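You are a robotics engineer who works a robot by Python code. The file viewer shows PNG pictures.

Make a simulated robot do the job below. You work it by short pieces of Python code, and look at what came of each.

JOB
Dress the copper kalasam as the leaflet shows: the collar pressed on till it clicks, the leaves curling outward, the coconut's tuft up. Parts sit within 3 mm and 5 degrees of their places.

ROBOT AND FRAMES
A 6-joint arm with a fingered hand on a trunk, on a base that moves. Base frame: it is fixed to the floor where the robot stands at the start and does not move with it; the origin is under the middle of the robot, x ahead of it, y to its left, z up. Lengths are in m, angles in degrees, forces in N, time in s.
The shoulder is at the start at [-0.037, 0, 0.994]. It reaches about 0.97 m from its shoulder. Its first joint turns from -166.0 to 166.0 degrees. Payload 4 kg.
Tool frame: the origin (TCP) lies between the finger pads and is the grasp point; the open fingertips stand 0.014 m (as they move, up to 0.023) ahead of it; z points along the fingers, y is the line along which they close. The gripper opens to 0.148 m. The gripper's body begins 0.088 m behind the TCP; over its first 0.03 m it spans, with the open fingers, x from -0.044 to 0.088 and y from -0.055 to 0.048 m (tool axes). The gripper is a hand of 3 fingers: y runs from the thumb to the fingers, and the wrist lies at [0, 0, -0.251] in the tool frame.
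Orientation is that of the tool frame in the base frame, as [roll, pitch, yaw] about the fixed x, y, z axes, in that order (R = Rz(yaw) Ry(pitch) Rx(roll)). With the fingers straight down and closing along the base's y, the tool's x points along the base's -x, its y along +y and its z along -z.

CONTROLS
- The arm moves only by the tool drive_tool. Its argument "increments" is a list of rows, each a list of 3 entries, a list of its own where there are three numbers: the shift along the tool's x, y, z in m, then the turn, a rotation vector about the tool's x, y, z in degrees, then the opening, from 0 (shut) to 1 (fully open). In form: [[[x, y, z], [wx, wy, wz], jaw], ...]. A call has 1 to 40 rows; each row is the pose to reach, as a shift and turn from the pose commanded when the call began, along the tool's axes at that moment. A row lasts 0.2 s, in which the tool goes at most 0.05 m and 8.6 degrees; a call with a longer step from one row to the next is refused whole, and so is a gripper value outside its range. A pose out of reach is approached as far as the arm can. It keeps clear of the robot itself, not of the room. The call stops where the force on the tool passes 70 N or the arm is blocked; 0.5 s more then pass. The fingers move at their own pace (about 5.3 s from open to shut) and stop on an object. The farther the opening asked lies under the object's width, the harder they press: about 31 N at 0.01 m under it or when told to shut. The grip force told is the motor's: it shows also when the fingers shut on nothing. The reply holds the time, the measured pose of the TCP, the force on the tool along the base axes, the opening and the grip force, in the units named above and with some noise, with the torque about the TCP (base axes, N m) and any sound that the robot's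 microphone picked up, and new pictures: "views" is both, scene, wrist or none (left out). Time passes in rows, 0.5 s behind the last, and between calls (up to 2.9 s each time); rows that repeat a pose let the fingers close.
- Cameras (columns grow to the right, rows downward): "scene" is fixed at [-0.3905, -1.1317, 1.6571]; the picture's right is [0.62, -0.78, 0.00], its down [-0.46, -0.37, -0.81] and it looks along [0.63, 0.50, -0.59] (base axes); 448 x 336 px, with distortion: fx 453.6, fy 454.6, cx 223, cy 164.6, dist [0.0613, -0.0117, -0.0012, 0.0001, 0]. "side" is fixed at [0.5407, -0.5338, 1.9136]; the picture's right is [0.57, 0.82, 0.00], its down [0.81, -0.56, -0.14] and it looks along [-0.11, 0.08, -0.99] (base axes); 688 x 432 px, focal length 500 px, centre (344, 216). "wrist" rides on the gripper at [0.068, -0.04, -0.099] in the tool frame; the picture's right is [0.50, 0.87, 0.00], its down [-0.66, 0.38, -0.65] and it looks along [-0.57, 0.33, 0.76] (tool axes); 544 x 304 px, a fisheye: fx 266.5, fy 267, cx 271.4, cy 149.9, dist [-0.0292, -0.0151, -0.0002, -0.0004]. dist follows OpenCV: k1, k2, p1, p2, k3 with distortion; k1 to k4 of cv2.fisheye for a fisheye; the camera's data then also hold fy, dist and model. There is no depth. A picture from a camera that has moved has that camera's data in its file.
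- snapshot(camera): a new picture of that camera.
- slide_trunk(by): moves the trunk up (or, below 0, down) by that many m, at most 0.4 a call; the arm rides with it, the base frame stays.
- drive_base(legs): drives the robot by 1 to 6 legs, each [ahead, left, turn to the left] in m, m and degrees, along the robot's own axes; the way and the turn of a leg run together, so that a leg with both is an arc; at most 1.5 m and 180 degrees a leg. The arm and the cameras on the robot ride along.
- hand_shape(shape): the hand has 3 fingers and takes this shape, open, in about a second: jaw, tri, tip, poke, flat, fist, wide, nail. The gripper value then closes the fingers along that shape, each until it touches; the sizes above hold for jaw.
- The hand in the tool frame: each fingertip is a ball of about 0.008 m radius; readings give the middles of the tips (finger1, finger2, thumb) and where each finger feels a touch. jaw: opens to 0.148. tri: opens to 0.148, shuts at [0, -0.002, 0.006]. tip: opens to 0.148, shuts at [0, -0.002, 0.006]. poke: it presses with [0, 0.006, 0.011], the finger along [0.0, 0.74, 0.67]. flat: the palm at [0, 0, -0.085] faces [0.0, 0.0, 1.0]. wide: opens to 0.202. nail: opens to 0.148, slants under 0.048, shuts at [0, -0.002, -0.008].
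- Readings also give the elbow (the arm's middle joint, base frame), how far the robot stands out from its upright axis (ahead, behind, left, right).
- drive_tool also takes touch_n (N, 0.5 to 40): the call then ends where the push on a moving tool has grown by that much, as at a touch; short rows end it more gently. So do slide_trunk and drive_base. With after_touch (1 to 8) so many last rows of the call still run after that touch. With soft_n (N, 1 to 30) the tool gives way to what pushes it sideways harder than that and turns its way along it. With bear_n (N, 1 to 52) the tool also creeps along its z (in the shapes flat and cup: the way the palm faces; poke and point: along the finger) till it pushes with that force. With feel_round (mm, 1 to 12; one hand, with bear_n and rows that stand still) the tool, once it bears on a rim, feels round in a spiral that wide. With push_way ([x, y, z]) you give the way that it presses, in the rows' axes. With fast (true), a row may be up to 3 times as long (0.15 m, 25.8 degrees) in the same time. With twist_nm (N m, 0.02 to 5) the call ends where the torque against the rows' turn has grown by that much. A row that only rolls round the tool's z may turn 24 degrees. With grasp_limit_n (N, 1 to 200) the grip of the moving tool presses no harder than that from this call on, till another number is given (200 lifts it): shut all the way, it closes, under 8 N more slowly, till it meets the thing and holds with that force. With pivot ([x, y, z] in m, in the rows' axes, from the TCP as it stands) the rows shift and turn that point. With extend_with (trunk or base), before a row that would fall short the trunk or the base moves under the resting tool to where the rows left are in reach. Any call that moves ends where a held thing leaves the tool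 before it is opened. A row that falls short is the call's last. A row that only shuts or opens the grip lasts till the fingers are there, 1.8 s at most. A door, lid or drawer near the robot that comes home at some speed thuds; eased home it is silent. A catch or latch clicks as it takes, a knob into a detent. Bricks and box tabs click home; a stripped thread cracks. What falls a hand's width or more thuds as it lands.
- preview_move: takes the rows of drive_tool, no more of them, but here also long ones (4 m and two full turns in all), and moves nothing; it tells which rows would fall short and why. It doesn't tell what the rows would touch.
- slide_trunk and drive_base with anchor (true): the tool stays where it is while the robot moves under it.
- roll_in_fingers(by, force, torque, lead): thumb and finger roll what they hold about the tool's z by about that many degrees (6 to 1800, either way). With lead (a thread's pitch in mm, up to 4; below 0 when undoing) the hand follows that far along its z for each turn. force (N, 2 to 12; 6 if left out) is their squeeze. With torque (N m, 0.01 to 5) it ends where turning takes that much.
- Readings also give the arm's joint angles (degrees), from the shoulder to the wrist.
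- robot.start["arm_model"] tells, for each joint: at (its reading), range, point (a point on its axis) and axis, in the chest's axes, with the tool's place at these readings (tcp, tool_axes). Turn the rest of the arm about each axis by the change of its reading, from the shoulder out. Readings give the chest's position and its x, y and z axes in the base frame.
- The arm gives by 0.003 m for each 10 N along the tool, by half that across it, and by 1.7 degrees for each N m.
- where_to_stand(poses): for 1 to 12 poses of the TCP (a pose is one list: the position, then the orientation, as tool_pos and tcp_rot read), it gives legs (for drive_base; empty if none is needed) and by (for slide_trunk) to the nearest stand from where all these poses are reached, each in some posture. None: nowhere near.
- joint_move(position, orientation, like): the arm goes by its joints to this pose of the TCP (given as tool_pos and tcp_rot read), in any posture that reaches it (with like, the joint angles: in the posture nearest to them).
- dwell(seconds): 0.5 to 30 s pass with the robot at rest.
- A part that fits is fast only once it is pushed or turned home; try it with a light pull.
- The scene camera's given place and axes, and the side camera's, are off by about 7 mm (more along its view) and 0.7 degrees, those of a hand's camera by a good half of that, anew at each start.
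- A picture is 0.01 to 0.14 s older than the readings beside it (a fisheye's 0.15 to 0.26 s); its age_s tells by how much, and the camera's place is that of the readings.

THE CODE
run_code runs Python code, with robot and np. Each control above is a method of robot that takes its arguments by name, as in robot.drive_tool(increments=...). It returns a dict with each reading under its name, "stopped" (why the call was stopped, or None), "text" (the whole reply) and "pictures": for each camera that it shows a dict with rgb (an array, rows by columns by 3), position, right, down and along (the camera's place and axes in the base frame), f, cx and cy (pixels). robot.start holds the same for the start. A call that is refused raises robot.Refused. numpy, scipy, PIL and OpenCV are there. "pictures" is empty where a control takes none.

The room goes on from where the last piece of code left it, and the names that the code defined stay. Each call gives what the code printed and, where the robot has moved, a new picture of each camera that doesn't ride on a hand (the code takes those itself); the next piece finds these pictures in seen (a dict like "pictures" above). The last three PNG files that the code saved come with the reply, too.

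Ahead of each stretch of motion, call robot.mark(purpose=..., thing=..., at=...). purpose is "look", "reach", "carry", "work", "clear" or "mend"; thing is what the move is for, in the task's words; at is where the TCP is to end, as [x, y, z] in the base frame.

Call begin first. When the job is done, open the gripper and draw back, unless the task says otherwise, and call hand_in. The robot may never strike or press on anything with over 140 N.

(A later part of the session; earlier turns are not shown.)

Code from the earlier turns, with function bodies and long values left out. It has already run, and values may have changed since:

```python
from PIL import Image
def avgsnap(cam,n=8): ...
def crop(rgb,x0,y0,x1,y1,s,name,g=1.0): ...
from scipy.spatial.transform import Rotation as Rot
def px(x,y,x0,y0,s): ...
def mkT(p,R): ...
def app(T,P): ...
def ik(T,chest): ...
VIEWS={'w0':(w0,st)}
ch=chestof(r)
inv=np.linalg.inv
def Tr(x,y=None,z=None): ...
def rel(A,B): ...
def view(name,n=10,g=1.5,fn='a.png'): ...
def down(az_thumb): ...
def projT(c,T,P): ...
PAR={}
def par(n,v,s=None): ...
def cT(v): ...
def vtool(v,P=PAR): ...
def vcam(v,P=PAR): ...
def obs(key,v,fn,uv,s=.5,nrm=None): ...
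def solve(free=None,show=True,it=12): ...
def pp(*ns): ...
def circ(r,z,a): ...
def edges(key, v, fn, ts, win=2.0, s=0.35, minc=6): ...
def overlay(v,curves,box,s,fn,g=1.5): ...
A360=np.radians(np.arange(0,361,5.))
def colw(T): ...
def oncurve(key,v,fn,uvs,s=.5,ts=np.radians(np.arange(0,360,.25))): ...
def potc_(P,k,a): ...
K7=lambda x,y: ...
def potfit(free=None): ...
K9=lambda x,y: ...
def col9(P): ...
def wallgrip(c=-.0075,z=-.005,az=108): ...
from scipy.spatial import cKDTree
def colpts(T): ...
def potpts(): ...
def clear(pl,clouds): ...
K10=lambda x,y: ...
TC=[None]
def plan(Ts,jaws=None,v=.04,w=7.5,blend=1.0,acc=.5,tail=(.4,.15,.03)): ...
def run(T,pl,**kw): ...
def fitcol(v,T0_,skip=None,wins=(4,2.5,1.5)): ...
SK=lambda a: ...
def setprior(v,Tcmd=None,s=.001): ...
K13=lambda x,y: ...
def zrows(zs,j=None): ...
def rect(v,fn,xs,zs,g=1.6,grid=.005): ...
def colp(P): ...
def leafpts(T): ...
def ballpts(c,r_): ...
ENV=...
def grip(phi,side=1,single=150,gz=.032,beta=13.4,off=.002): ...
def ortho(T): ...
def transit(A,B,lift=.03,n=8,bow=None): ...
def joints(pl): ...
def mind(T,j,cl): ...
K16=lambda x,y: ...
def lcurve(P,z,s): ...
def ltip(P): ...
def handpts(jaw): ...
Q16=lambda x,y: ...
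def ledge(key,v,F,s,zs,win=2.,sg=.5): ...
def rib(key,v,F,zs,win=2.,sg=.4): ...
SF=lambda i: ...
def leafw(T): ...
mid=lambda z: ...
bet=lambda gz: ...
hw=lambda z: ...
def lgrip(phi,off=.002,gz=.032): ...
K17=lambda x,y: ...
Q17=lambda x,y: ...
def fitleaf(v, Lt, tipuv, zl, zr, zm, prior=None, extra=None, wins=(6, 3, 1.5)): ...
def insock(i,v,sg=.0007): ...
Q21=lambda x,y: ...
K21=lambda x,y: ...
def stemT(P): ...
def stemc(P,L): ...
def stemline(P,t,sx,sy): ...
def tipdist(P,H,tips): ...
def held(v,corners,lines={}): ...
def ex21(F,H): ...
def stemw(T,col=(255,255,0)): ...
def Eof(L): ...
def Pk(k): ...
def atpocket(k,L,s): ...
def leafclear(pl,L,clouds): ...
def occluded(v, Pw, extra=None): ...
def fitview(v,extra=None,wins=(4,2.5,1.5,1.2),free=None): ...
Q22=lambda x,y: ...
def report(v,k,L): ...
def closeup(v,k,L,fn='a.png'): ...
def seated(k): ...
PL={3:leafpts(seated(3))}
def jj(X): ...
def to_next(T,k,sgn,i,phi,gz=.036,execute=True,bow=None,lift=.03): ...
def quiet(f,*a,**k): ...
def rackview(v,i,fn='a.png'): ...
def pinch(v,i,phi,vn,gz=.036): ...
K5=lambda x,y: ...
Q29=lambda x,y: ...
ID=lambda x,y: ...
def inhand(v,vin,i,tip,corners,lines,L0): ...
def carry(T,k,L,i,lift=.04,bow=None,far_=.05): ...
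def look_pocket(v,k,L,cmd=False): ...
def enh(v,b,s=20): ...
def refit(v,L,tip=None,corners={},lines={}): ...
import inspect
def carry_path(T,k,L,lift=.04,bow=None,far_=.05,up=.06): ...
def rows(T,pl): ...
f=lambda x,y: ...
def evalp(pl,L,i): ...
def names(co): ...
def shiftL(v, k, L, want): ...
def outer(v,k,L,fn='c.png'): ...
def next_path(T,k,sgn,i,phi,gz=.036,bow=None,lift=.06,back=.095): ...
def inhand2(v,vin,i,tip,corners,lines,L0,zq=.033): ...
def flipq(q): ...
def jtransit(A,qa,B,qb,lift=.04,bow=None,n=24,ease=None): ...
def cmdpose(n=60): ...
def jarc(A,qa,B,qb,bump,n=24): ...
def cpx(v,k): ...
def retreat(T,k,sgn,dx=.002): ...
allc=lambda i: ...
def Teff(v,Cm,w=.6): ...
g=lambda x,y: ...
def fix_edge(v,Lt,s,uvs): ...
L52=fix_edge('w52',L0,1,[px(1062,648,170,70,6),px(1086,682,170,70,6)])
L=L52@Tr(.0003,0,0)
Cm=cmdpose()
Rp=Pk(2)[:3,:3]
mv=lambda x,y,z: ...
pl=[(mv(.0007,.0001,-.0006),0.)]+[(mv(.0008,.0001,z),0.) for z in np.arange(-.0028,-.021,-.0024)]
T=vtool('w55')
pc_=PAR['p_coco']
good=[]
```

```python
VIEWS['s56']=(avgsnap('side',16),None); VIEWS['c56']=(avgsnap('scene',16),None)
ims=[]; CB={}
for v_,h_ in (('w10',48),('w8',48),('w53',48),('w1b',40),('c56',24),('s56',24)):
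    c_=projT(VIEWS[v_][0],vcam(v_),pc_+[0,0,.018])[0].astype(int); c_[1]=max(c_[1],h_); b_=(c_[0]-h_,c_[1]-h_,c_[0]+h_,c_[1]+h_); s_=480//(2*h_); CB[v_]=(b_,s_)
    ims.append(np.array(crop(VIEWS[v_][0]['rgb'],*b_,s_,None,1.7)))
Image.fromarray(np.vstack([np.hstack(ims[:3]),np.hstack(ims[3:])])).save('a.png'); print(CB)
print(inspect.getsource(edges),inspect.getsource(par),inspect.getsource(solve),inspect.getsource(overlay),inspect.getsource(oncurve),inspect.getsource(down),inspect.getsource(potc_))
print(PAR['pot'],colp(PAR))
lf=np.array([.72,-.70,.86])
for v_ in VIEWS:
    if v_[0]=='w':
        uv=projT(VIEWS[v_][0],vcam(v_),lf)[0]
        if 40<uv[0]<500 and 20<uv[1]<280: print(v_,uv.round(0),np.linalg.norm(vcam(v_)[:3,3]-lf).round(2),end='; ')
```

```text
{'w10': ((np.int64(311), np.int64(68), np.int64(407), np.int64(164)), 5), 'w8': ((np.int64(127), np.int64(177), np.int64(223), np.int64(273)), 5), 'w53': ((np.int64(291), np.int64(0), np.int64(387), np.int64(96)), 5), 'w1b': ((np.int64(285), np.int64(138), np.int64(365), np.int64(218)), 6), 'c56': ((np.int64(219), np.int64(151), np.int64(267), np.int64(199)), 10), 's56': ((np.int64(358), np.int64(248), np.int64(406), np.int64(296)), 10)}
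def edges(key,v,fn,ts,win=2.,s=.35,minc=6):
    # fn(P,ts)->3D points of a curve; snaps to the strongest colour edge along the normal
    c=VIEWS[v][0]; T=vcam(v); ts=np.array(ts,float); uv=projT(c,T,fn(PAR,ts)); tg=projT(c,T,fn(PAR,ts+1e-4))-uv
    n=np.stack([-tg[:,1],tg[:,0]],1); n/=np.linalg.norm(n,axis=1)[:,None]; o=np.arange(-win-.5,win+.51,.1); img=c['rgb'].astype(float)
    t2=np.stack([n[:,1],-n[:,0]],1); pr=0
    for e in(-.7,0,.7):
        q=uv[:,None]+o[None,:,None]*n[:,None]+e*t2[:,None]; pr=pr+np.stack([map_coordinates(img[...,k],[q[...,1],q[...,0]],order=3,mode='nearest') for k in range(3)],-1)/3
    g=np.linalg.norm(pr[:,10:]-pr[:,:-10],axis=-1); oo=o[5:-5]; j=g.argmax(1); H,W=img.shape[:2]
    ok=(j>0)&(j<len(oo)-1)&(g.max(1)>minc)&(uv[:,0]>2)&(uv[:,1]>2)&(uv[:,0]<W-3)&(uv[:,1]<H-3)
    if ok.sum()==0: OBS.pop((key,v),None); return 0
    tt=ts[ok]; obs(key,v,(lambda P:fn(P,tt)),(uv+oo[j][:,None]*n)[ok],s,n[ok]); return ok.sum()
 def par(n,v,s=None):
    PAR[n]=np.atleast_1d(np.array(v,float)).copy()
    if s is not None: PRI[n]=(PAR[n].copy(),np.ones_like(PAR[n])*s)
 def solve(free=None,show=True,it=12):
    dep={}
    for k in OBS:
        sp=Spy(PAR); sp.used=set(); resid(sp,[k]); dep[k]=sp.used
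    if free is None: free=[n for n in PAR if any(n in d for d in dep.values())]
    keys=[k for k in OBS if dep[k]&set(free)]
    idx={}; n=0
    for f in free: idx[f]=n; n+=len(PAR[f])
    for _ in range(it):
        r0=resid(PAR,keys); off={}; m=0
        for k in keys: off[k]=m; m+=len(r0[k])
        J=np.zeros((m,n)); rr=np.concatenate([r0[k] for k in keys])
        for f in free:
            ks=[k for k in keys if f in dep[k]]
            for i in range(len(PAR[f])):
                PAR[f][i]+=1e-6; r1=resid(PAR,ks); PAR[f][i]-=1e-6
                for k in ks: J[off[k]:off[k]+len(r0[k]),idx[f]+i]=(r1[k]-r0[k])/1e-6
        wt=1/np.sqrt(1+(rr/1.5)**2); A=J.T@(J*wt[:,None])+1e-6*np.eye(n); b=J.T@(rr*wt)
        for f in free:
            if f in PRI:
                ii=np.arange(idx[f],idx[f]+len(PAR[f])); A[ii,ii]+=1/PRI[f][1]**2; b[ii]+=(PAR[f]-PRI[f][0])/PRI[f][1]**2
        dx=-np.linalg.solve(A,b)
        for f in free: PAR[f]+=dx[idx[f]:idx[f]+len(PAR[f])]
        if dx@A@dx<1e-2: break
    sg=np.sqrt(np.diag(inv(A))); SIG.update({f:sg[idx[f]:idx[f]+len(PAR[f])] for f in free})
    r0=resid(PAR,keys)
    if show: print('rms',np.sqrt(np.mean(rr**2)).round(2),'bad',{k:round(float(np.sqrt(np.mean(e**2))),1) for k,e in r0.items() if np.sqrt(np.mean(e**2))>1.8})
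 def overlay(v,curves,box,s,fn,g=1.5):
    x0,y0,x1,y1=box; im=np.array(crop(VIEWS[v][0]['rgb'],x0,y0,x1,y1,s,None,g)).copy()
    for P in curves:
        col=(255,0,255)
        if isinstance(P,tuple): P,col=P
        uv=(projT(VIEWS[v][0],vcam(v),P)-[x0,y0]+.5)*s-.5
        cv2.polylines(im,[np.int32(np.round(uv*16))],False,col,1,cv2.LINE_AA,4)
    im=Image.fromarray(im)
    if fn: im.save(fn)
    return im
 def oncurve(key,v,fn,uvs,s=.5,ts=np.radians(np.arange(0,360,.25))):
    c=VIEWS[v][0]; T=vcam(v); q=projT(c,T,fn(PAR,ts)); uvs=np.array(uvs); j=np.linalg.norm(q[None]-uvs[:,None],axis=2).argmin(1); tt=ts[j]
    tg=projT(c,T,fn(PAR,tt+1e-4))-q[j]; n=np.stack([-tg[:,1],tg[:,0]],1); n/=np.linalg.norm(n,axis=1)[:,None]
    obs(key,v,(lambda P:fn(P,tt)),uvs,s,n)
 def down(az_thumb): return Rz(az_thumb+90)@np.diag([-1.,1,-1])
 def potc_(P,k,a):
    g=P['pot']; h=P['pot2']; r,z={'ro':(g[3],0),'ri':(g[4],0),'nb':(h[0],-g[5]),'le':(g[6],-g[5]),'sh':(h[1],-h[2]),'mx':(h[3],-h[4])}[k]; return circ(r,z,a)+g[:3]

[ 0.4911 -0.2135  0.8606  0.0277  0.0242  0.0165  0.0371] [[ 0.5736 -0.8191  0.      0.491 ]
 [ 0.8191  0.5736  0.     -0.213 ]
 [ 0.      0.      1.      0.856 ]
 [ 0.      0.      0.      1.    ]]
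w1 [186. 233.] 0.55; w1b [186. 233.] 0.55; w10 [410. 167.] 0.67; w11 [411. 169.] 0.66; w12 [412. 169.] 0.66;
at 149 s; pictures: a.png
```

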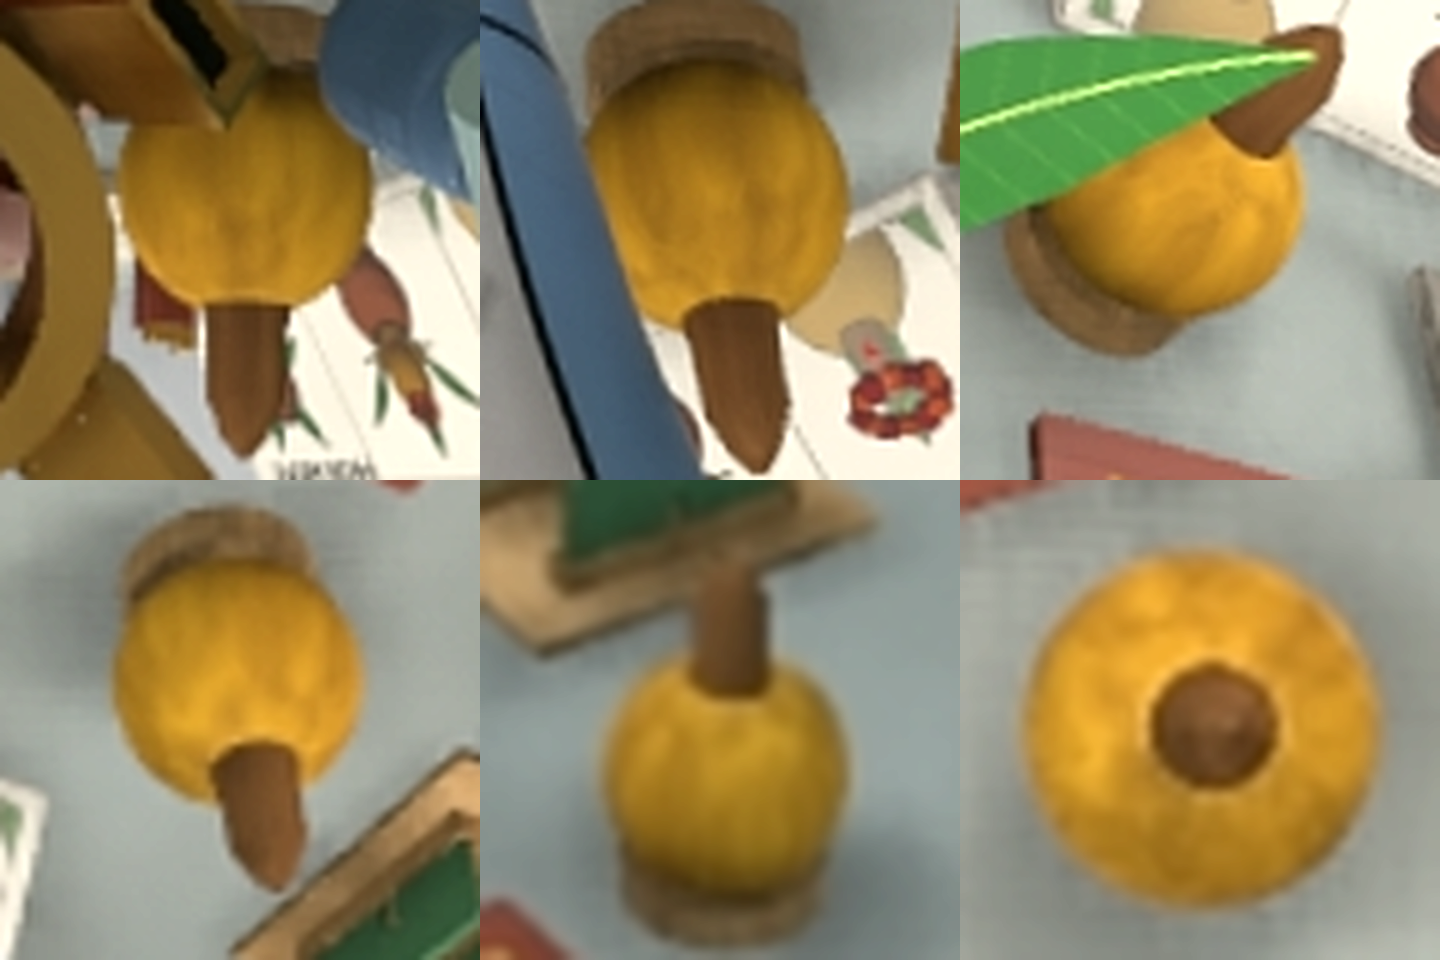

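```python
par('co',[*pc_,0,0],[.01]*3+[.03]*2); par('cs',[.039,.040,.0125,.081],[.004,.004,.002,.005])
def CF(P,n='co'): return mkT(P[n][:3],Rot.from_rotvec([P[n][3],P[n][4],0]).as_matrix())
def esil(P,F,v,ang):
    # silhouette of the coconut's body; angle 0 = toward the tuft
    M=F(P); s=np.array([P['cs'][0],P['cs'][0],P['cs'][1]]); c=app(inv(M),vcam(v,P)[:3,3])/s; d=np.linalg.norm(c); n=c/d
    e1=np.array([0,0,1.])-n*n[2]; e1/=np.linalg.norm(e1); e2=np.cross(n,e1); ang=np.atleast_1d(ang)
    return app(M,(n/d+np.sqrt(1-1/d/d)*(np.cos(ang)[:,None]*e1+np.sin(ang)[:,None]*e2))*s)
def tsil(P,F,v,z,sg):
    M=F(P); c=app(inv(M),vcam(v,P)[:3,3]); R=P['cs'][2]; a=np.arctan2(c[1],c[0])+sg*np.arccos(min(1,R/np.hypot(c[0],c[1]))); z=np.atleast_1d(z)
    return app(M,np.stack([R*np.cos(a)+0*z,R*np.sin(a)+0*z,z],1))
def cocow(F,v):
    zb=PAR['cs'][1]*np.sqrt(1-(PAR['cs'][2]/PAR['cs'][0])**2)
    return [esil(PAR,F,v,A360),tsil(PAR,F,v,np.array([zb,.065]),1),tsil(PAR,F,v,np.array([zb,.065]),-1),app(F(PAR),circ(PAR['cs'][2],zb,A360)),app(F(PAR),np.array([[0,0,.07],[0,0,PAR['cs'][3]]]))]
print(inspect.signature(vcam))
def mp(v,pts,ox,oy): b,s=CB[v]; return [px(x-ox,y-oy,b[0],b[1],s) for x,y in pts]
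CO={'w10':dict(o=(0,0),body=[(121,190),(135,250),(170,290),(330,288),(360,245),(372,190)],tl=[(205,330),(207,380)],tr=[(288,330),(286,380)],tip=(247,459)),
'w8':dict(o=(480,0),body=[(848,200),(838,255),(803,303),(665,318)],tl=[(691,345),(703,400)],tr=[(783,335),(790,390)],tip=(760,472)),
'w53':dict(o=(960,0),body=[(1302,185),(1295,245),(1260,290),(1210,314)],tl=[],tr=[(1292,140),(1320,108)],tip=(1337,28)),
'w1b':dict(o=(0,480),body=[(114,680),(135,755),(185,798),(335,765),(364,690),(350,625)],tl=[(216,800),(222,830)],tr=[(302,785),(307,825)],tip=(278,890)),
'c56':dict(o=(480,480),body=[(603,780),(620,708),(668,665),(795,672),(835,715),(851,780)],tl=[(692,640)],tr=[(770,640)],tip=None),
's56':dict(o=(960,480),body=[(1025,730),(1075,603),(1203,549),(1330,602),(1383,730),(1330,857),(1203,909),(1076,857)],tl=[],tr=[],tip=None)}
def cobs(v,F,body,tl,tr,tip,s=.5):
    if len(body): oncurve('cb',v,(lambda P,a:esil(P,F,v,a)),body,s)
    for nm,p_ in (('ctl',tl),('ctr',tr)):
        if not len(p_): continue
        zs=np.linspace(.03,.07,100); sg=min((1,-1),key=lambda g_:np.linalg.norm(projT(VIEWS[v][0],vcam(v),tsil(PAR,F,v,zs,g_))-p_[0],axis=1).min())
        oncurve(nm,v,(lambda P,z,sg=sg:tsil(P,F,v,z,sg)),p_,s,zs)
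    if tip is not None: obs('ctp',v,(lambda P:app(F(P),np.array([[0,0,P['cs'][3]]]))),[tip],s*1.6)
for it_ in range(2):
    for v_,D in CO.items(): cobs(v_,CF,mp(v_,D['body'],*D['o']),mp(v_,D['tl'],*D['o']),mp(v_,D['tr'],*D['o']),None if D['tip'] is None else mp(v_,[D['tip']],*D['o'])[0])
    obs('ctc','s56',(lambda P:app(CF(P),np.array([[0,0,.05]]))),mp('s56',[(1215,726)],960,480),.3)
    solve(['co','cs'])
pp('co'); pp('cs')
ims=[np.array(overlay(v_,cocow(CF,v_),CB[v_][0],CB[v_][1],None,1.7)) for v_ in CO]
Image.fromarray(np.vstack([np.hstack(ims[:3]),np.hstack(ims[3:])])).save('a.png')
crop(VIEWS['c56'][0]['rgb'],265,90,435,260,7,'b.png',1.5); crop(VIEWS['s56'][0]['rgb'][::-1,::-1],240,0,480,120,6,'c.png',1.3);
```

```text
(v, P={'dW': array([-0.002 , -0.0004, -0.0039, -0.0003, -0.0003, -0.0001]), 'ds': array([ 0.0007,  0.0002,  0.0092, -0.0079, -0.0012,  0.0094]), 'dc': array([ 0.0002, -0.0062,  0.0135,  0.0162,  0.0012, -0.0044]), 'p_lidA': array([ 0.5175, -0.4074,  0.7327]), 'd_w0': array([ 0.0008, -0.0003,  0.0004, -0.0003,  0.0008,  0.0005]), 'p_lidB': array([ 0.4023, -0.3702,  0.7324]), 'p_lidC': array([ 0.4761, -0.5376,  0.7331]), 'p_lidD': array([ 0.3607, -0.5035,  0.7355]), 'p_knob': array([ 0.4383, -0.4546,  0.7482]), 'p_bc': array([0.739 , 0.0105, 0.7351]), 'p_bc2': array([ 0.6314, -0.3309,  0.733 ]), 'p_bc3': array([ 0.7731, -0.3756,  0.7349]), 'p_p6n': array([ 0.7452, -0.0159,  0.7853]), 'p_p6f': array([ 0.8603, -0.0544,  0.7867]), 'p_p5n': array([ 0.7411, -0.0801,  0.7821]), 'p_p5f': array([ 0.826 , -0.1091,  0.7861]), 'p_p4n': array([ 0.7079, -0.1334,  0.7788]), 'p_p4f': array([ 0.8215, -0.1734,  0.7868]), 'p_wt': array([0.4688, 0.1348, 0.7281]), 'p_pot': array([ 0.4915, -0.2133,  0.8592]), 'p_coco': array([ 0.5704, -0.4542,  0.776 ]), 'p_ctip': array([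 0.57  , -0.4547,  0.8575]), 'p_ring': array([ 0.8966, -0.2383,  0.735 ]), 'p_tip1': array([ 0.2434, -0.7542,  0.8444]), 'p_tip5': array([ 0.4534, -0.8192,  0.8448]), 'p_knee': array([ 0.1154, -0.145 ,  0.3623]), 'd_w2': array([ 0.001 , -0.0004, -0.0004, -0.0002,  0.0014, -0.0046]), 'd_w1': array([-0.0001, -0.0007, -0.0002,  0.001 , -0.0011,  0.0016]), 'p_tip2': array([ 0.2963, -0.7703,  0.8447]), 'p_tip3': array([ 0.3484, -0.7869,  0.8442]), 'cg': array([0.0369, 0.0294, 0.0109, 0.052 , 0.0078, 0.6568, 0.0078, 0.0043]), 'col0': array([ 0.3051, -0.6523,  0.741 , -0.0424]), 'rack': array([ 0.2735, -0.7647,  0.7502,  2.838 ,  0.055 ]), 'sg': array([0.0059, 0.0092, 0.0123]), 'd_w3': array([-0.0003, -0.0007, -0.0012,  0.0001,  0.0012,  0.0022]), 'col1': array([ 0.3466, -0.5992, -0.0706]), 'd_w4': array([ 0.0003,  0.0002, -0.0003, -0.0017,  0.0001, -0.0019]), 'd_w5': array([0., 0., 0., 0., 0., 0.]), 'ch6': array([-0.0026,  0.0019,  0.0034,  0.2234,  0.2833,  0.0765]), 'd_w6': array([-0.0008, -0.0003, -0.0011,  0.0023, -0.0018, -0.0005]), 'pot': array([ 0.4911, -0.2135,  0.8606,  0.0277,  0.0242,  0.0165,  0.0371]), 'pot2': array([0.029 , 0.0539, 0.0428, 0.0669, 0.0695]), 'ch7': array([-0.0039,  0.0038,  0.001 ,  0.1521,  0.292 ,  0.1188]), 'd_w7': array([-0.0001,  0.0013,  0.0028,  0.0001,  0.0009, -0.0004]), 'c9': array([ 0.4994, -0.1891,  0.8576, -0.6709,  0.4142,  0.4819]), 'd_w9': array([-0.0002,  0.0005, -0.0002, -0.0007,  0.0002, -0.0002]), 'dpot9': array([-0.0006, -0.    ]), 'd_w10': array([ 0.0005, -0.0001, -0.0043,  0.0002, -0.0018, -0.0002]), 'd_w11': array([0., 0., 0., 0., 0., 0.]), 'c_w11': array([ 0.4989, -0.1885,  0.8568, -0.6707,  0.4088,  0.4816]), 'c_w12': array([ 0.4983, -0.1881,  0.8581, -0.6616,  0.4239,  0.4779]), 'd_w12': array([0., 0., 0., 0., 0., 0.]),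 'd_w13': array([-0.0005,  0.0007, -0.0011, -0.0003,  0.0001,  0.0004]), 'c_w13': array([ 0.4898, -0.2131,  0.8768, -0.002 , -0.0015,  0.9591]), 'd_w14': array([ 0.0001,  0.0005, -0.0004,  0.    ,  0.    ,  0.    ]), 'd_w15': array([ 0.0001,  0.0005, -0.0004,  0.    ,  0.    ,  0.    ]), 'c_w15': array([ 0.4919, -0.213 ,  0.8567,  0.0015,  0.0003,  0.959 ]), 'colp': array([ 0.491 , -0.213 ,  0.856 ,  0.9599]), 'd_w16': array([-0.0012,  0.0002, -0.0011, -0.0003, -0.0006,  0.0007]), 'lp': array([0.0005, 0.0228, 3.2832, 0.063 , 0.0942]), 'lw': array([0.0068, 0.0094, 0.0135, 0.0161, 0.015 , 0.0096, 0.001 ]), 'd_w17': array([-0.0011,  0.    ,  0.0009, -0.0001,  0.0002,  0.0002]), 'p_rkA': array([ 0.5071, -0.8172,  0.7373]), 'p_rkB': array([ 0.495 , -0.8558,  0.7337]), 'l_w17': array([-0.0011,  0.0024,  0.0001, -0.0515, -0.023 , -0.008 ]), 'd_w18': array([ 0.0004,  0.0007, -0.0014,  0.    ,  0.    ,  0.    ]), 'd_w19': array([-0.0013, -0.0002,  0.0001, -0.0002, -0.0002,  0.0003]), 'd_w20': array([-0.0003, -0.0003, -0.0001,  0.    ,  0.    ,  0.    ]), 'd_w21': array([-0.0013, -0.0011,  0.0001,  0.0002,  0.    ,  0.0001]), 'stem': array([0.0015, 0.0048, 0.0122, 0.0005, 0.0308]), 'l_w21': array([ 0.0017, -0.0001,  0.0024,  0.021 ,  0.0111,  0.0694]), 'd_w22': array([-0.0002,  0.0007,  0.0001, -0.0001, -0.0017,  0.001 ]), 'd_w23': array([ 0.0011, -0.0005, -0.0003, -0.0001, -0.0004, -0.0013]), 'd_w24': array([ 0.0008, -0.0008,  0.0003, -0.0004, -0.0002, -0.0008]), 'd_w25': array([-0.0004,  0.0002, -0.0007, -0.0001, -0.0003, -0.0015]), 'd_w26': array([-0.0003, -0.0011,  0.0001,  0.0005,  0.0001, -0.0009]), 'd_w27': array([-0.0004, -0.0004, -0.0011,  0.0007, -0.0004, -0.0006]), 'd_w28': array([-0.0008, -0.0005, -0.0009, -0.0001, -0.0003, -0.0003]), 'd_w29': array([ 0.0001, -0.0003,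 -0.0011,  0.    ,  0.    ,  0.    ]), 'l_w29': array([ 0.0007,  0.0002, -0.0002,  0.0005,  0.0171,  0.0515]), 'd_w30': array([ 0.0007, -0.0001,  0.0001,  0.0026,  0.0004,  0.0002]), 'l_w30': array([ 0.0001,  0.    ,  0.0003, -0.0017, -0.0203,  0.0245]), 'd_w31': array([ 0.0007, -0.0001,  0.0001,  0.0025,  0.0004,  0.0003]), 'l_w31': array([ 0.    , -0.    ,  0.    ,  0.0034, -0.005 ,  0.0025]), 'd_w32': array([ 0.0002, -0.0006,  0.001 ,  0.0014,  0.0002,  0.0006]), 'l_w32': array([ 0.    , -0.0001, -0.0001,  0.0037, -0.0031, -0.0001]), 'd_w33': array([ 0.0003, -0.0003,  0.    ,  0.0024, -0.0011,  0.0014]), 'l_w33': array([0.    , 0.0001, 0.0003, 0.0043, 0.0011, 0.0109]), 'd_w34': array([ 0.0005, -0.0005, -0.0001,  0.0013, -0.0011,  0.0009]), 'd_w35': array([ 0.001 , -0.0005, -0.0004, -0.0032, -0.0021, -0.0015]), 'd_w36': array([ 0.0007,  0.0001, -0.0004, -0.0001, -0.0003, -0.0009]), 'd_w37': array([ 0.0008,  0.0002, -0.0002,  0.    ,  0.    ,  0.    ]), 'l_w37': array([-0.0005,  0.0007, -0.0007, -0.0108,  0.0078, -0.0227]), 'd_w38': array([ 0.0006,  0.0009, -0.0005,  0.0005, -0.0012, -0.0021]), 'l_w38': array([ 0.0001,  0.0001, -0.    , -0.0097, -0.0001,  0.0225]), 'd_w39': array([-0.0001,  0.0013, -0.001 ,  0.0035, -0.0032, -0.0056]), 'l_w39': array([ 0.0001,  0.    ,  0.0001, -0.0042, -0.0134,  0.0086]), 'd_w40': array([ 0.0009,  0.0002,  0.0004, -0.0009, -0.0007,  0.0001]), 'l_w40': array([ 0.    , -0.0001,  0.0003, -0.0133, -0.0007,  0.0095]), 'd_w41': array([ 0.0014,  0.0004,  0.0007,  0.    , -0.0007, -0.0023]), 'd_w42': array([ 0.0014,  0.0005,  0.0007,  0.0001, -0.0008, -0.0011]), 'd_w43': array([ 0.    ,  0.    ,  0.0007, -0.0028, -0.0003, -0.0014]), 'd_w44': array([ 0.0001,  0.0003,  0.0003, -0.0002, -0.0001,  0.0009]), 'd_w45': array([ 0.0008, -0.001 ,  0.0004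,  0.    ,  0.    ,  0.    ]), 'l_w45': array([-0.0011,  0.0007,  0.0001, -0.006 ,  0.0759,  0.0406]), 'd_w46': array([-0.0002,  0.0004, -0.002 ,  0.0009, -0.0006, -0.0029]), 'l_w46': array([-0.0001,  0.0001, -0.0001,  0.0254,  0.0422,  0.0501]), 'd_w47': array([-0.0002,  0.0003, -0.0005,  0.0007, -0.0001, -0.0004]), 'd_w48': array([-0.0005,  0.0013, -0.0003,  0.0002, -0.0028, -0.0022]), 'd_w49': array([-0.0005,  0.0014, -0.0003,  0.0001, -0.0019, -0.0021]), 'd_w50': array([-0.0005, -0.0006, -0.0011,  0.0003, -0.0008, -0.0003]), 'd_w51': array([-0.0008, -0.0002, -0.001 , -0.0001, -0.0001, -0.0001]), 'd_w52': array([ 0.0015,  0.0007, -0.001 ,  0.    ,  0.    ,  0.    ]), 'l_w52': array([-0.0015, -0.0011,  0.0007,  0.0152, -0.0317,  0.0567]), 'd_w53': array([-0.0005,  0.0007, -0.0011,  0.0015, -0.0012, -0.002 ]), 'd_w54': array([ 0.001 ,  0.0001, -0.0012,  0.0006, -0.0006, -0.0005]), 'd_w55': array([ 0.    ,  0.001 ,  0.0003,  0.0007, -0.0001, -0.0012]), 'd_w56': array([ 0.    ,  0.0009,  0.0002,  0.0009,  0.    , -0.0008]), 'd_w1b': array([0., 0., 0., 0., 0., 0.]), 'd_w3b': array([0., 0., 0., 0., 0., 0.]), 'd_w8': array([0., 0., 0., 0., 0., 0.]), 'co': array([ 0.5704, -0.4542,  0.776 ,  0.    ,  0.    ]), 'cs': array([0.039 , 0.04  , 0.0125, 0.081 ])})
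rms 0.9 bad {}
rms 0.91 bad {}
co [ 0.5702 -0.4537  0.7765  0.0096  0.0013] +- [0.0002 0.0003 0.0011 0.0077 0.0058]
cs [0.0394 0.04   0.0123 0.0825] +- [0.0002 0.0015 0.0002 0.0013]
at 149 s; pictures: a.png, b.png, c.png
```

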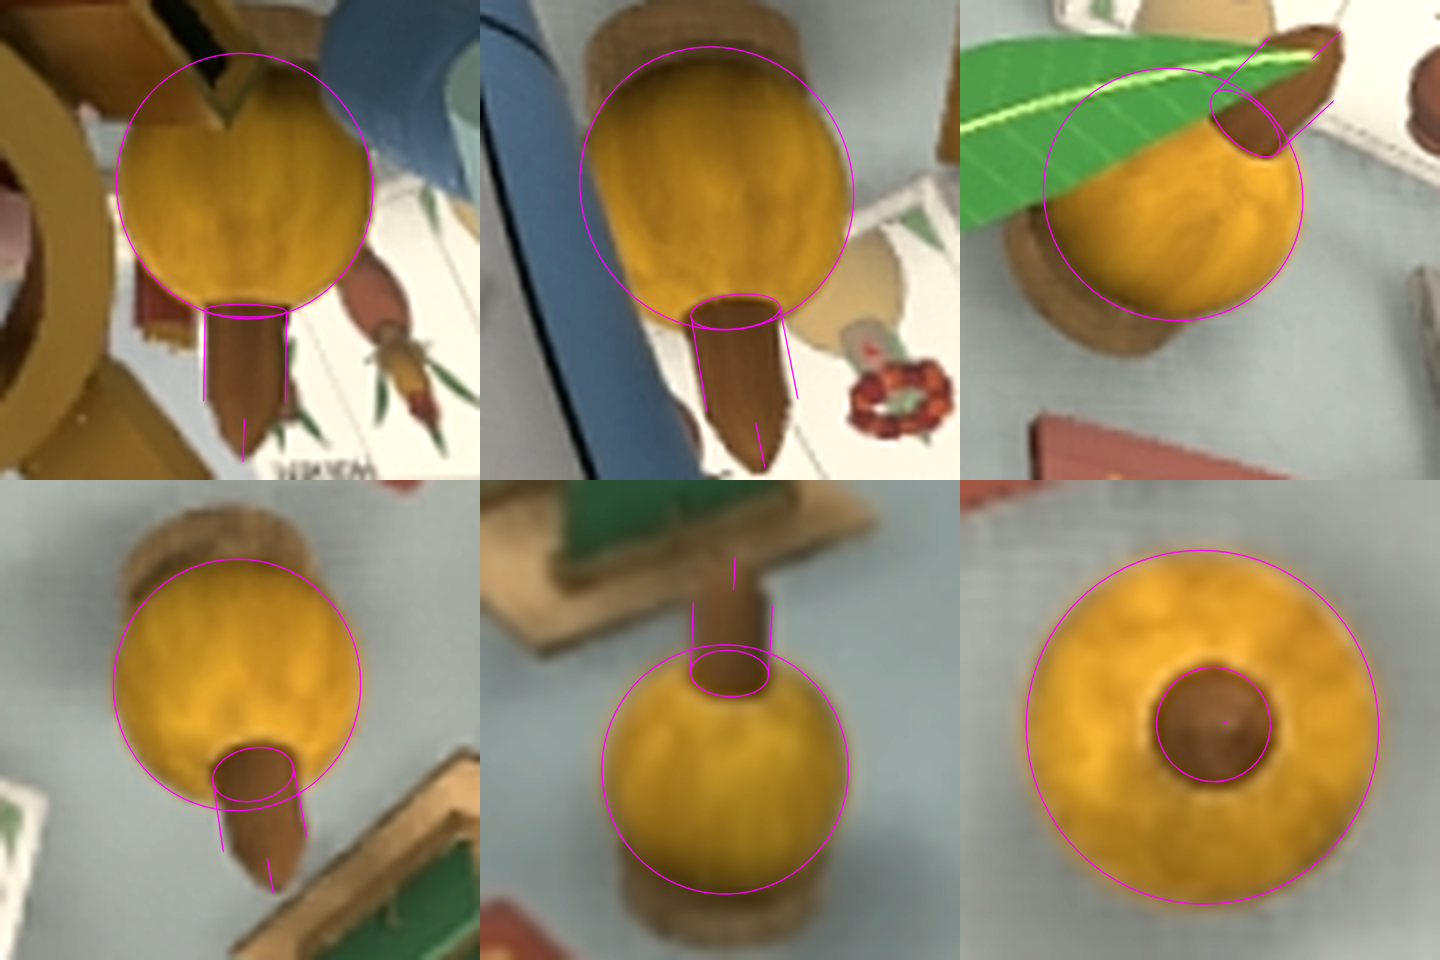

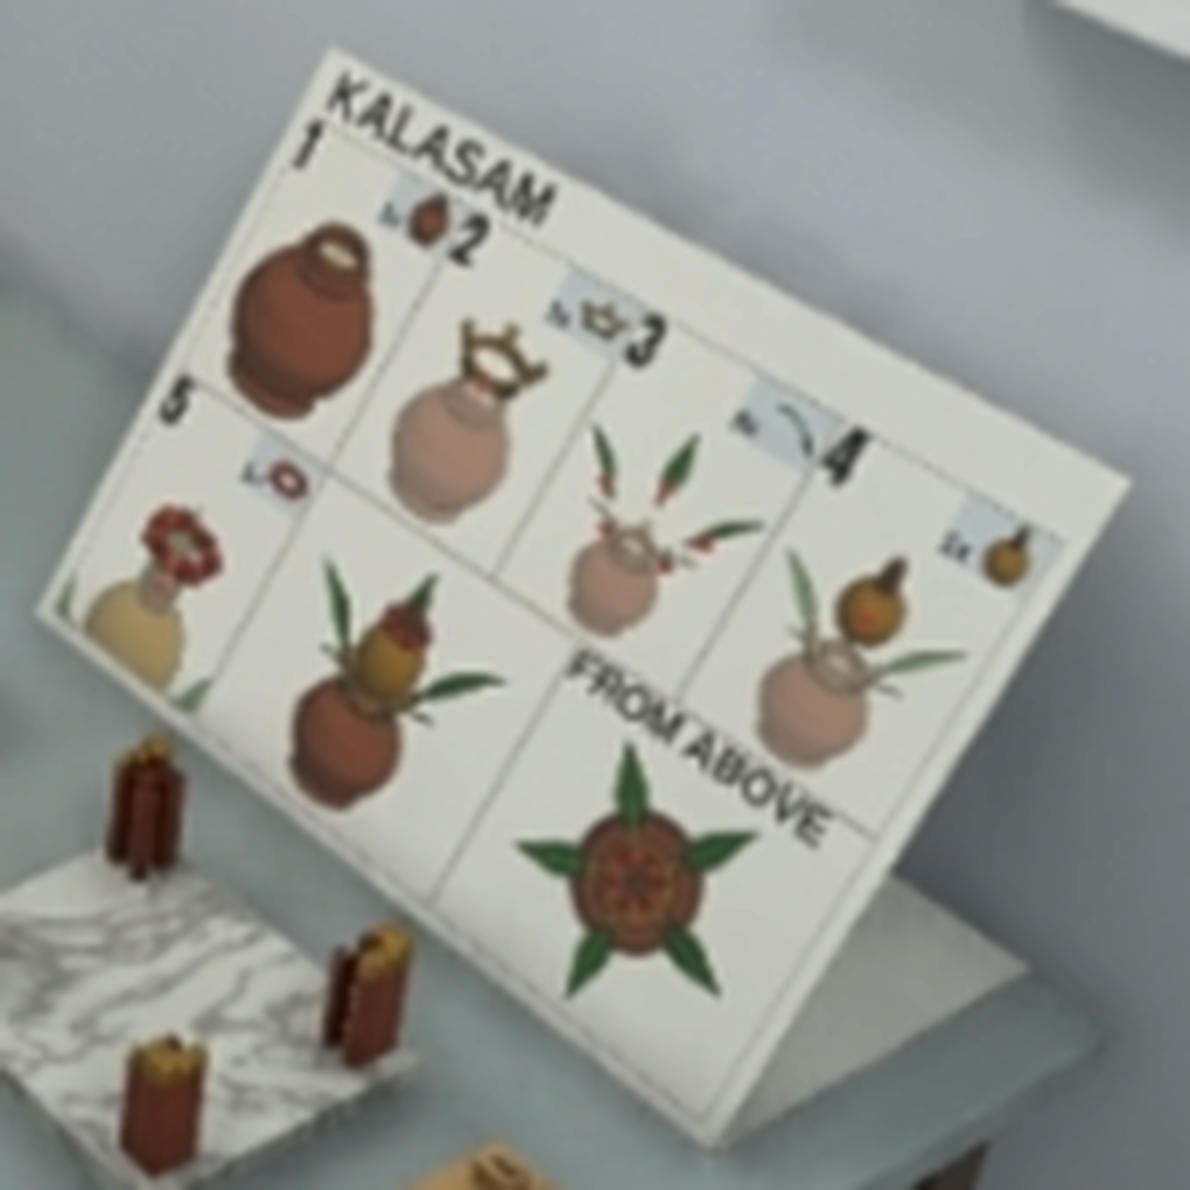

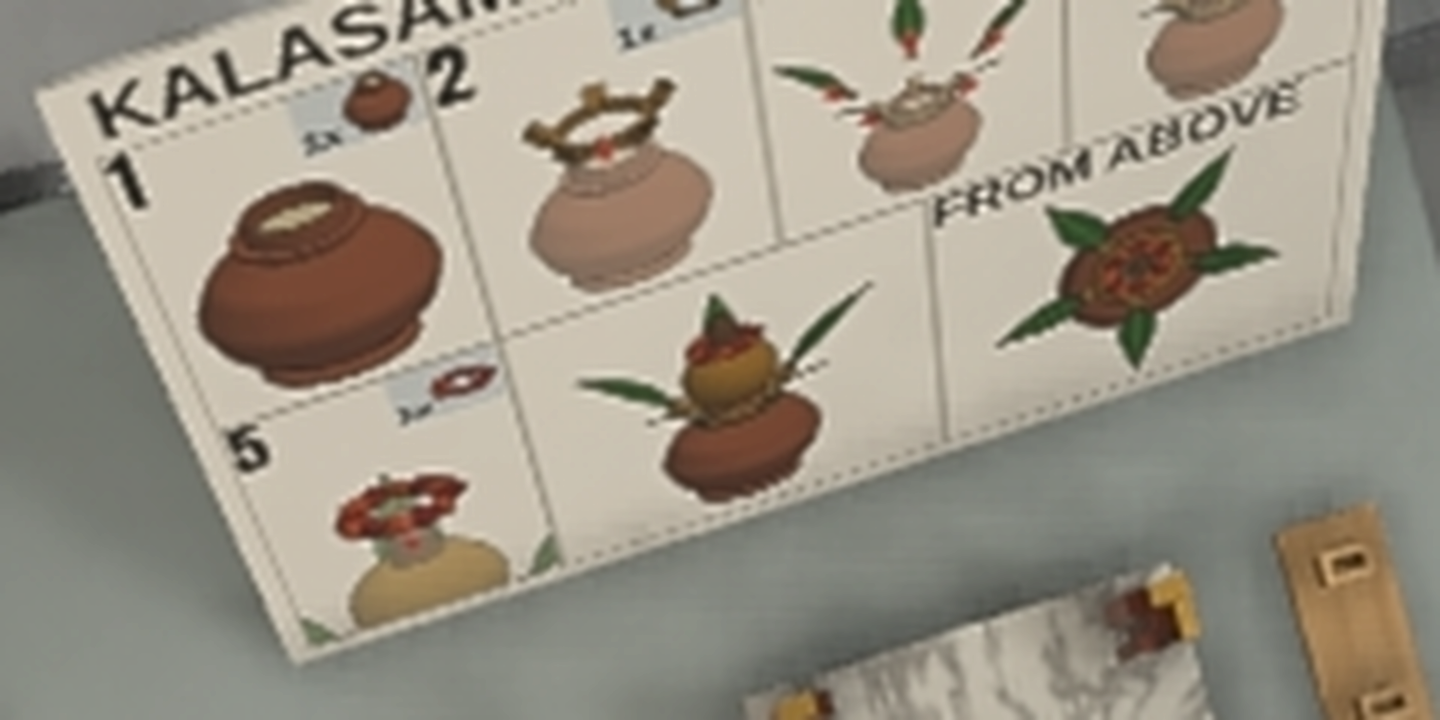

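```python
T=cmdpose()
best=None
for dx in (-.002,0,.002,.004):
    o1,o2=retreat(T,2,-1,dx); dense=plan([T,o1,o2],[.17]*3,v=.006,tail=()); hp_,rad_=handpts(.17); tr_=cKDTree(np.concatenate(list(PL.values())))
    c_=np.array([(tr_.query(app(x,hp_))[0]-rad_).min() for x,_ in dense]); print(dx,(c_*1e3).round(1))
    sc=np.minimum(c_,.007).sum()
    if best is None or sc>best[0]: best=(sc,dx)
o1,o2=retreat(T,2,-1,best[1]); qa=flipq(ik(o2,ch)[0]); print(qa.round(0))
cc=PAR['co'][:3].copy()
for az in range(-180,180,45):
    print(az,ik(mkT(cc+[0,0,.005],down(az)),ch)[0].round(0),ik(mkT([.491,-.2133,.90],down(az)),ch)[0].round(0))
for az in (-90,-45,0,45,90,135,180,-135):
  for bump in ((0,-22,0,18),):
    Gc=mkT(cc+[0,0,.005],down(az)); B=Tr(0,0,.13)@Gc; qb=ik(B,ch)[0]
    Ts,Q=jarc(o2,qa,B,qb,bump); Ts=[T,o1]+Ts+[Tr(0,0,.035)@Gc]; jw=[.17,.17]+list(np.interp(np.arange(25),[3,20],[.17,.72]))+[.72]
    pl=plan(Ts,jw,v=.038,w=8.2,acc=.35,tail=(.45,.18,.05,.01)); print(az,qb[6].round(),len(pl),[x[:3,3].round(2).tolist() for x in Ts[2::4]])
```

```text
n 42 rms 0.28 cmd-reading (tool axes) [0.07 0.49 1.11] [-0.09 -0.02 -0.26] tips [[16.9, 9.9, 6.2], [-18.0, 11.0, 6.1], [-0.0, -20.0, 5.1]]
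-0.002 [ 4.8  5.4  6.1  6.9  7.7  8.6  9.7 12.2 15.7 19.9 24.4 28.9 33.5 38.2 43.1 48. ]
0 [ 4.7  5.   5.5  5.9  6.4  7.1  7.9 10.4 14.1 18.4 23.  27.8 32.8 37.8 42.9 48.1]
0.002 [ 4.6  4.6  4.8  5.   5.1  5.6  6.1  8.6 12.6 17.  21.7 26.6 31.6 36.8 41.9 47.2]
0.004 [ 4.5  4.3  4.1  4.   3.9  4.   4.3  6.8 11.  15.6 20.4 25.5 30.6 35.8 41.  46.3]
[-83.  13.   0. 135. 105. -77.  64.]
-180 [-10.  30.   0.  93.  -3.  46.  -6.] [-40.  15.   0. 101.  -9.  55.  27.]
-135 [-10.  30.   0.  93.  -3.  46. -51.] [-40.  15.   0. 101.  -9.  55. -18.]
-90 [-10.  30.   0.  93.  -3.  46. -96.] [-40.  15.   0. 101.  -9.  55. -63.]
-45 [ -10.   30.    0.   93.   -3.   46. -141.] [ -40.   15.    0.  101.   -9.   55. -108.]
0 [-10.  30.   0.  93.  -3.  46. 174.] [ -40.   15.    0.  101.   -9.   55. -153.]
45 [-10.  30.   0.  93.  -3.  46. 129.] [-40.  15.   0. 101.  -9.  55. 162.]
90 [-10.  30.   0.  93.  -3.  46.  84.] [-40.  15.   0. 101.  -9.  55. 117.]
135 [-10.  30.   0.  93.  -3.  46.  39.] [-40.  15.   0. 101.  -9.  55.  72.]
-90 -97.0 36 [[0.37, -0.19, 0.94], [0.44, -0.16, 0.96], [0.48, -0.14, 0.99], [0.51, -0.14, 1.01], [0.54, -0.18, 1.0], [0.57, -0.29, 0.95], [0.57, -0.45, 0.91]]
-45 -142.0 41 [[0.37, -0.19, 0.94], [0.44, -0.16, 0.96], [0.48, -0.14, 0.99], [0.51, -0.14, 1.01], [0.54, -0.18, 1.0], [0.57, -0.29, 0.95], [0.57, -0.45, 0.91]]
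0 173.0 28 [[0.37, -0.19, 0.94], [0.44, -0.16, 0.96], [0.48, -0.14, 0.99], [0.51, -0.14, 1.01], [0.54, -0.18, 1.0], [0.57, -0.29, 0.95], [0.57, -0.45, 0.91]]
45 128.0 26 [[0.37, -0.19, 0.94], [0.44, -0.16, 0.96], [0.48, -0.14, 0.99], [0.51, -0.14, 1.01], [0.54, -0.18, 1.0], [0.57, -0.29, 0.95], [0.57, -0.45, 0.91]]
90 83.0 26 [[0.37, -0.19, 0.94], [0.44, -0.16, 0.96], [0.48, -0.14, 0.99], [0.51, -0.14, 1.01], [0.54, -0.18, 1.0], [0.57, -0.29, 0.95], [0.57, -0.45, 0.91]]
135 38.0 27 [[0.37, -0.19, 0.94], [0.44, -0.16, 0.96], [0.48, -0.14, 0.99], [0.51, -0.14, 1.01], [0.54, -0.18, 1.0], [0.57, -0.29, 0.95], [0.57, -0.45, 0.91]]
180 -7.0 29 [[0.37, -0.19, 0.94], [0.44, -0.16, 0.96], [0.48, -0.14, 0.99], [0.51, -0.14, 1.01], [0.54, -0.18, 1.0], [0.57, -0.29, 0.95], [0.57, -0.45, 0.91]]
-135 -52.0 32 [[0.37, -0.19, 0.94], [0.44, -0.16, 0.96], [0.48, -0.14, 0.99], [0.51, -0.14, 1.01], [0.54, -0.18, 1.0], [0.57, -0.29, 0.95], [0.57, -0.45, 0.91]]
at 149 s; pictures: scene, side
```

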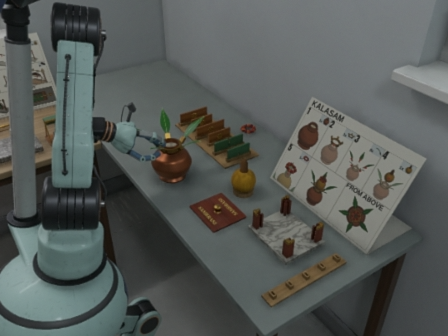

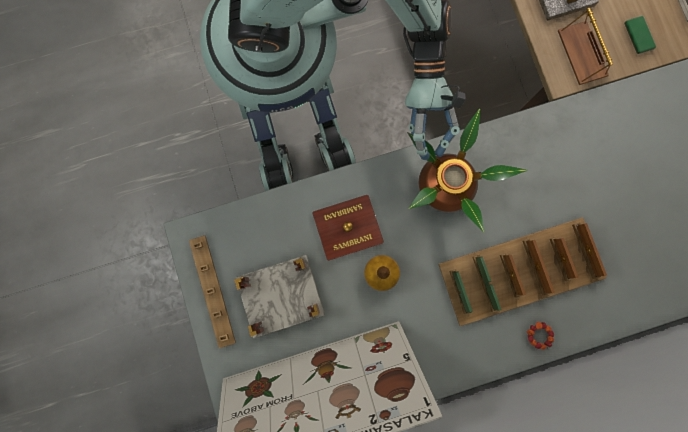

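```python
Gc=mkT(cc+[0,0,.005],down(115)); B=Tr(0,0,.135)@Gc; qb=ik(B,ch)[0]
def cpath(bump):
    Ts,Q=jarc(o2,qa,B,qb,bump); Ts=[T,o1]+Ts+[Tr(0,0,.03)@Gc]; jw=[.17,.17]+list(np.interp(np.arange(25),[3,22],[.17,.7]))+[.7]
    pl=plan(Ts,jw,v=.036,w=8.,acc=.35,tail=(.45,.18,.05,.01)); print(bump,len(pl),[x[:3,3].round(2).tolist() for x in Ts[2::4]],Q[:,3].max().round())
    clear(pl,{**{k:allc(-1)[k] for k in('placed','coco')},'leaflet':ENV['leaflet'],'plates':ENV['plates']}); print([round(j,2) for _,j in pl])
    print(robot.preview_move(increments=rows(T,pl+[(Gc,.7)]))['text'].split('\n')[0]); return pl
for bump in ((15,-28,0,19),(20,-32,0,22),(12,-32,0,19)): pl=cpath(bump)
```

```text
(15, -28, 0, 19) 26 [[0.37, -0.19, 0.94], [0.46, -0.22, 0.97], [0.52, -0.26, 1.02], [0.55, -0.28, 1.04], [0.57, -0.31, 1.03], [0.58, -0.36, 0.98], [0.57, -0.45, 0.92]] 137.0
placed [6, 8, 27, 37, 30, 32, 44, 65, 87, 92, 92, 87, 78, 70, 66, 69, 70, 56, 56, 61, 57, 65, 73, 77, 78, 78]
coco [238, 258, 287, 297, 276, 254, 236, 226, 222, 215, 205, 192, 174, 152, 127, 101, 77, 61, 54, 50, 38, 33, 23, 20, 19, 19]
leaflet [387, 408, 439, 451, 429, 405, 384, 364, 348, 333, 319, 305, 288, 268, 245, 221, 195, 169, 146, 127, 110, 92, 84, 81, 80, 80]
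plates [250, 269, 299, 308, 287, 268, 252, 243, 241, 242, 240, 234, 224, 214, 205, 202, 187, 175, 171, 165, 148, 133, 129, 128, 128, 128]
[0.17, 0.17, 0.17, 0.17, 0.17, 0.17, 0.21, 0.26, 0.31, 0.37, 0.43, 0.48, 0.52, 0.56, 0.6, 0.63, 0.67, 0.7, 0.7, 0.7, 0.7, 0.7, 0.7, 0.7, 0.7, 0.7]
every row is in reach
(20, -32, 0, 22) 27 [[0.37, -0.19, 0.94], [0.46, -0.25, 0.97], [0.51, -0.3, 1.02], [0.53, -0.33, 1.05], [0.55, -0.35, 1.04], [0.57, -0.38, 0.98], [0.57, -0.45, 0.92]] 138.0
placed [6, 8, 26, 36, 24, 23, 32, 52, 69, 75, 82, 86, 85, 81, 77, 77, 83, 67, 56, 58, 61, 57, 65, 73, 77, 78, 78]
coco [238, 258, 287, 296, 272, 246, 224, 208, 200, 192, 187, 179, 168, 153, 136, 116, 97, 79, 65, 58, 50, 38, 33, 23, 20, 19, 19]
leaflet [387, 407, 439, 450, 427, 401, 378, 357, 339, 325, 313, 301, 287, 271, 253, 233, 211, 189, 166, 145, 127, 109, 92, 84, 81, 80, 80]
plates [250, 269, 298, 308, 288, 268, 253, 243, 241, 246, 252, 251, 247, 240, 232, 225, 210, 194, 182, 175, 165, 147, 133, 129, 128, 128, 128]
[0.17, 0.17, 0.17, 0.17, 0.17, 0.17, 0.2, 0.24, 0.28, 0.33, 0.4, 0.45, 0.49, 0.53, 0.57, 0.6, 0.64, 0.67, 0.7, 0.7, 0.7, 0.7, 0.7, 0.7, 0.7, 0.7, 0.7]
every row is in reach
(12, -32, 0, 19) 27 [[0.37, -0.19, 0.94], [0.46, -0.21, 0.98], [0.51, -0.24, 1.05], [0.54, -0.26, 1.08], [0.56, -0.29, 1.06], [0.58, -0.35, 1.0], [0.57, -0.45, 0.92]] 137.0
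placed [6, 8, 27, 39, 37, 44, 60, 81, 107, 129, 133, 129, 118, 104, 90, 77, 75, 73, 57, 56, 61, 57, 65, 73, 77, 78, 78]
coco [238, 258, 287, 298, 282, 266, 255, 251, 254, 254, 249, 238, 221, 199, 172, 142, 112, 85, 66, 56, 50, 38, 33, 23, 20, 19, 19]
leaflet [387, 408, 439, 452, 435, 417, 401, 388, 378, 370, 360, 348, 332, 311, 286, 258, 229, 198, 170, 146, 127, 109, 92, 84, 81, 80, 80]
plates [250, 269, 298, 310, 293, 278, 268, 265, 270, 277, 280, 275, 263, 248, 232, 219, 211, 194, 179, 172, 165, 147, 133, 129, 128, 128, 128]
[0.17, 0.17, 0.17, 0.17, 0.17, 0.17, 0.21, 0.25, 0.3, 0.35, 0.41, 0.46, 0.5, 0.54, 0.58, 0.61, 0.65, 0.68, 0.7, 0.7, 0.7, 0.7, 0.7, 0.7, 0.7, 0.7, 0.7]
every row is in reach
at 149 s; pictures: scene, side
```

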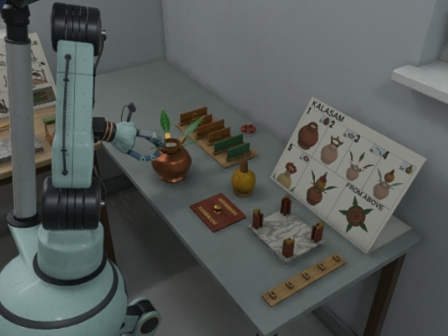

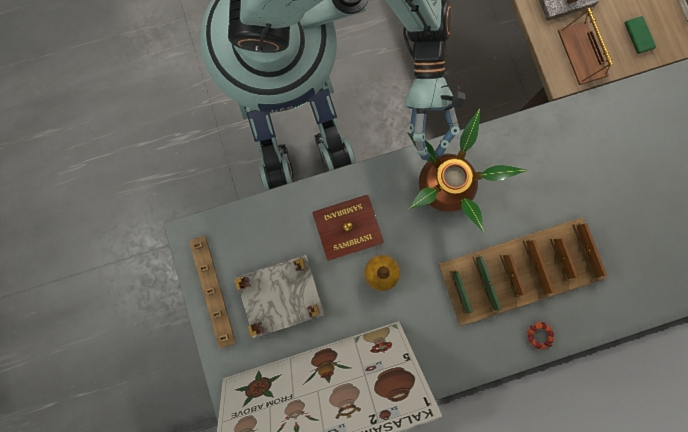

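```python
pl=[(x,(.17 if n<5 else .7)) for n,(x,j) in enumerate(pl)]
print(robot.preview_move(increments=rows(T,pl))['text'].split('\n')[0])
robot.mark(purpose='reach',thing='coconut',at=list(Gc[:3,3]))
r=run(T,pl)
view('w57',12,fn=None); setprior('w57',TC[0],.001); Cm=cmdpose()
overlay('w57',cocow(CF,'w57')+sum([leafw(seated(m)) for m in PL],[]),(0,0,544,304),3,'a.png')
crop(VIEWS['w57'][0]['rgb'],180,20,370,260,6,'b.png',1.5);
```

```text
every row is in reach
t: 154.1 | tool_pos: [0.5715, -0.4535, 0.8116] | tcp_rot: [-180.0, 0.0, 24.9] | contact_force: [-0.5, 0.2, -0.3] | wrist_torque: [0.0, 0.0, -0.02] | grip_width: 0.1028 | grip_force: 0.1 | fingertips: [[0.0529, 0.0294, 0.0059], [-0.0518, 0.0301, 0.0055], [0.0006, -0.0591, 0.0058]] | joint angles: [-10.0, 27.8, 0.0, 91.9, -2.7, 49.1, 58.7] | joints allow a turn about the tool's z of: [110.0, -230.0] | chest position: [-0.0028, -0.3637, 0.9993]
n 57 rms 0.28 cmd-reading (tool axes) [-1.21 -0.31  0.13] [-0.02 -0.   -0.15] tips [[51.9, 30.0, 6.1], [-52.0, 30.0, 6.1], [0.1, -59.0, 6.1]]
at 154 s; pictures: scene, side, a.png, b.png
```

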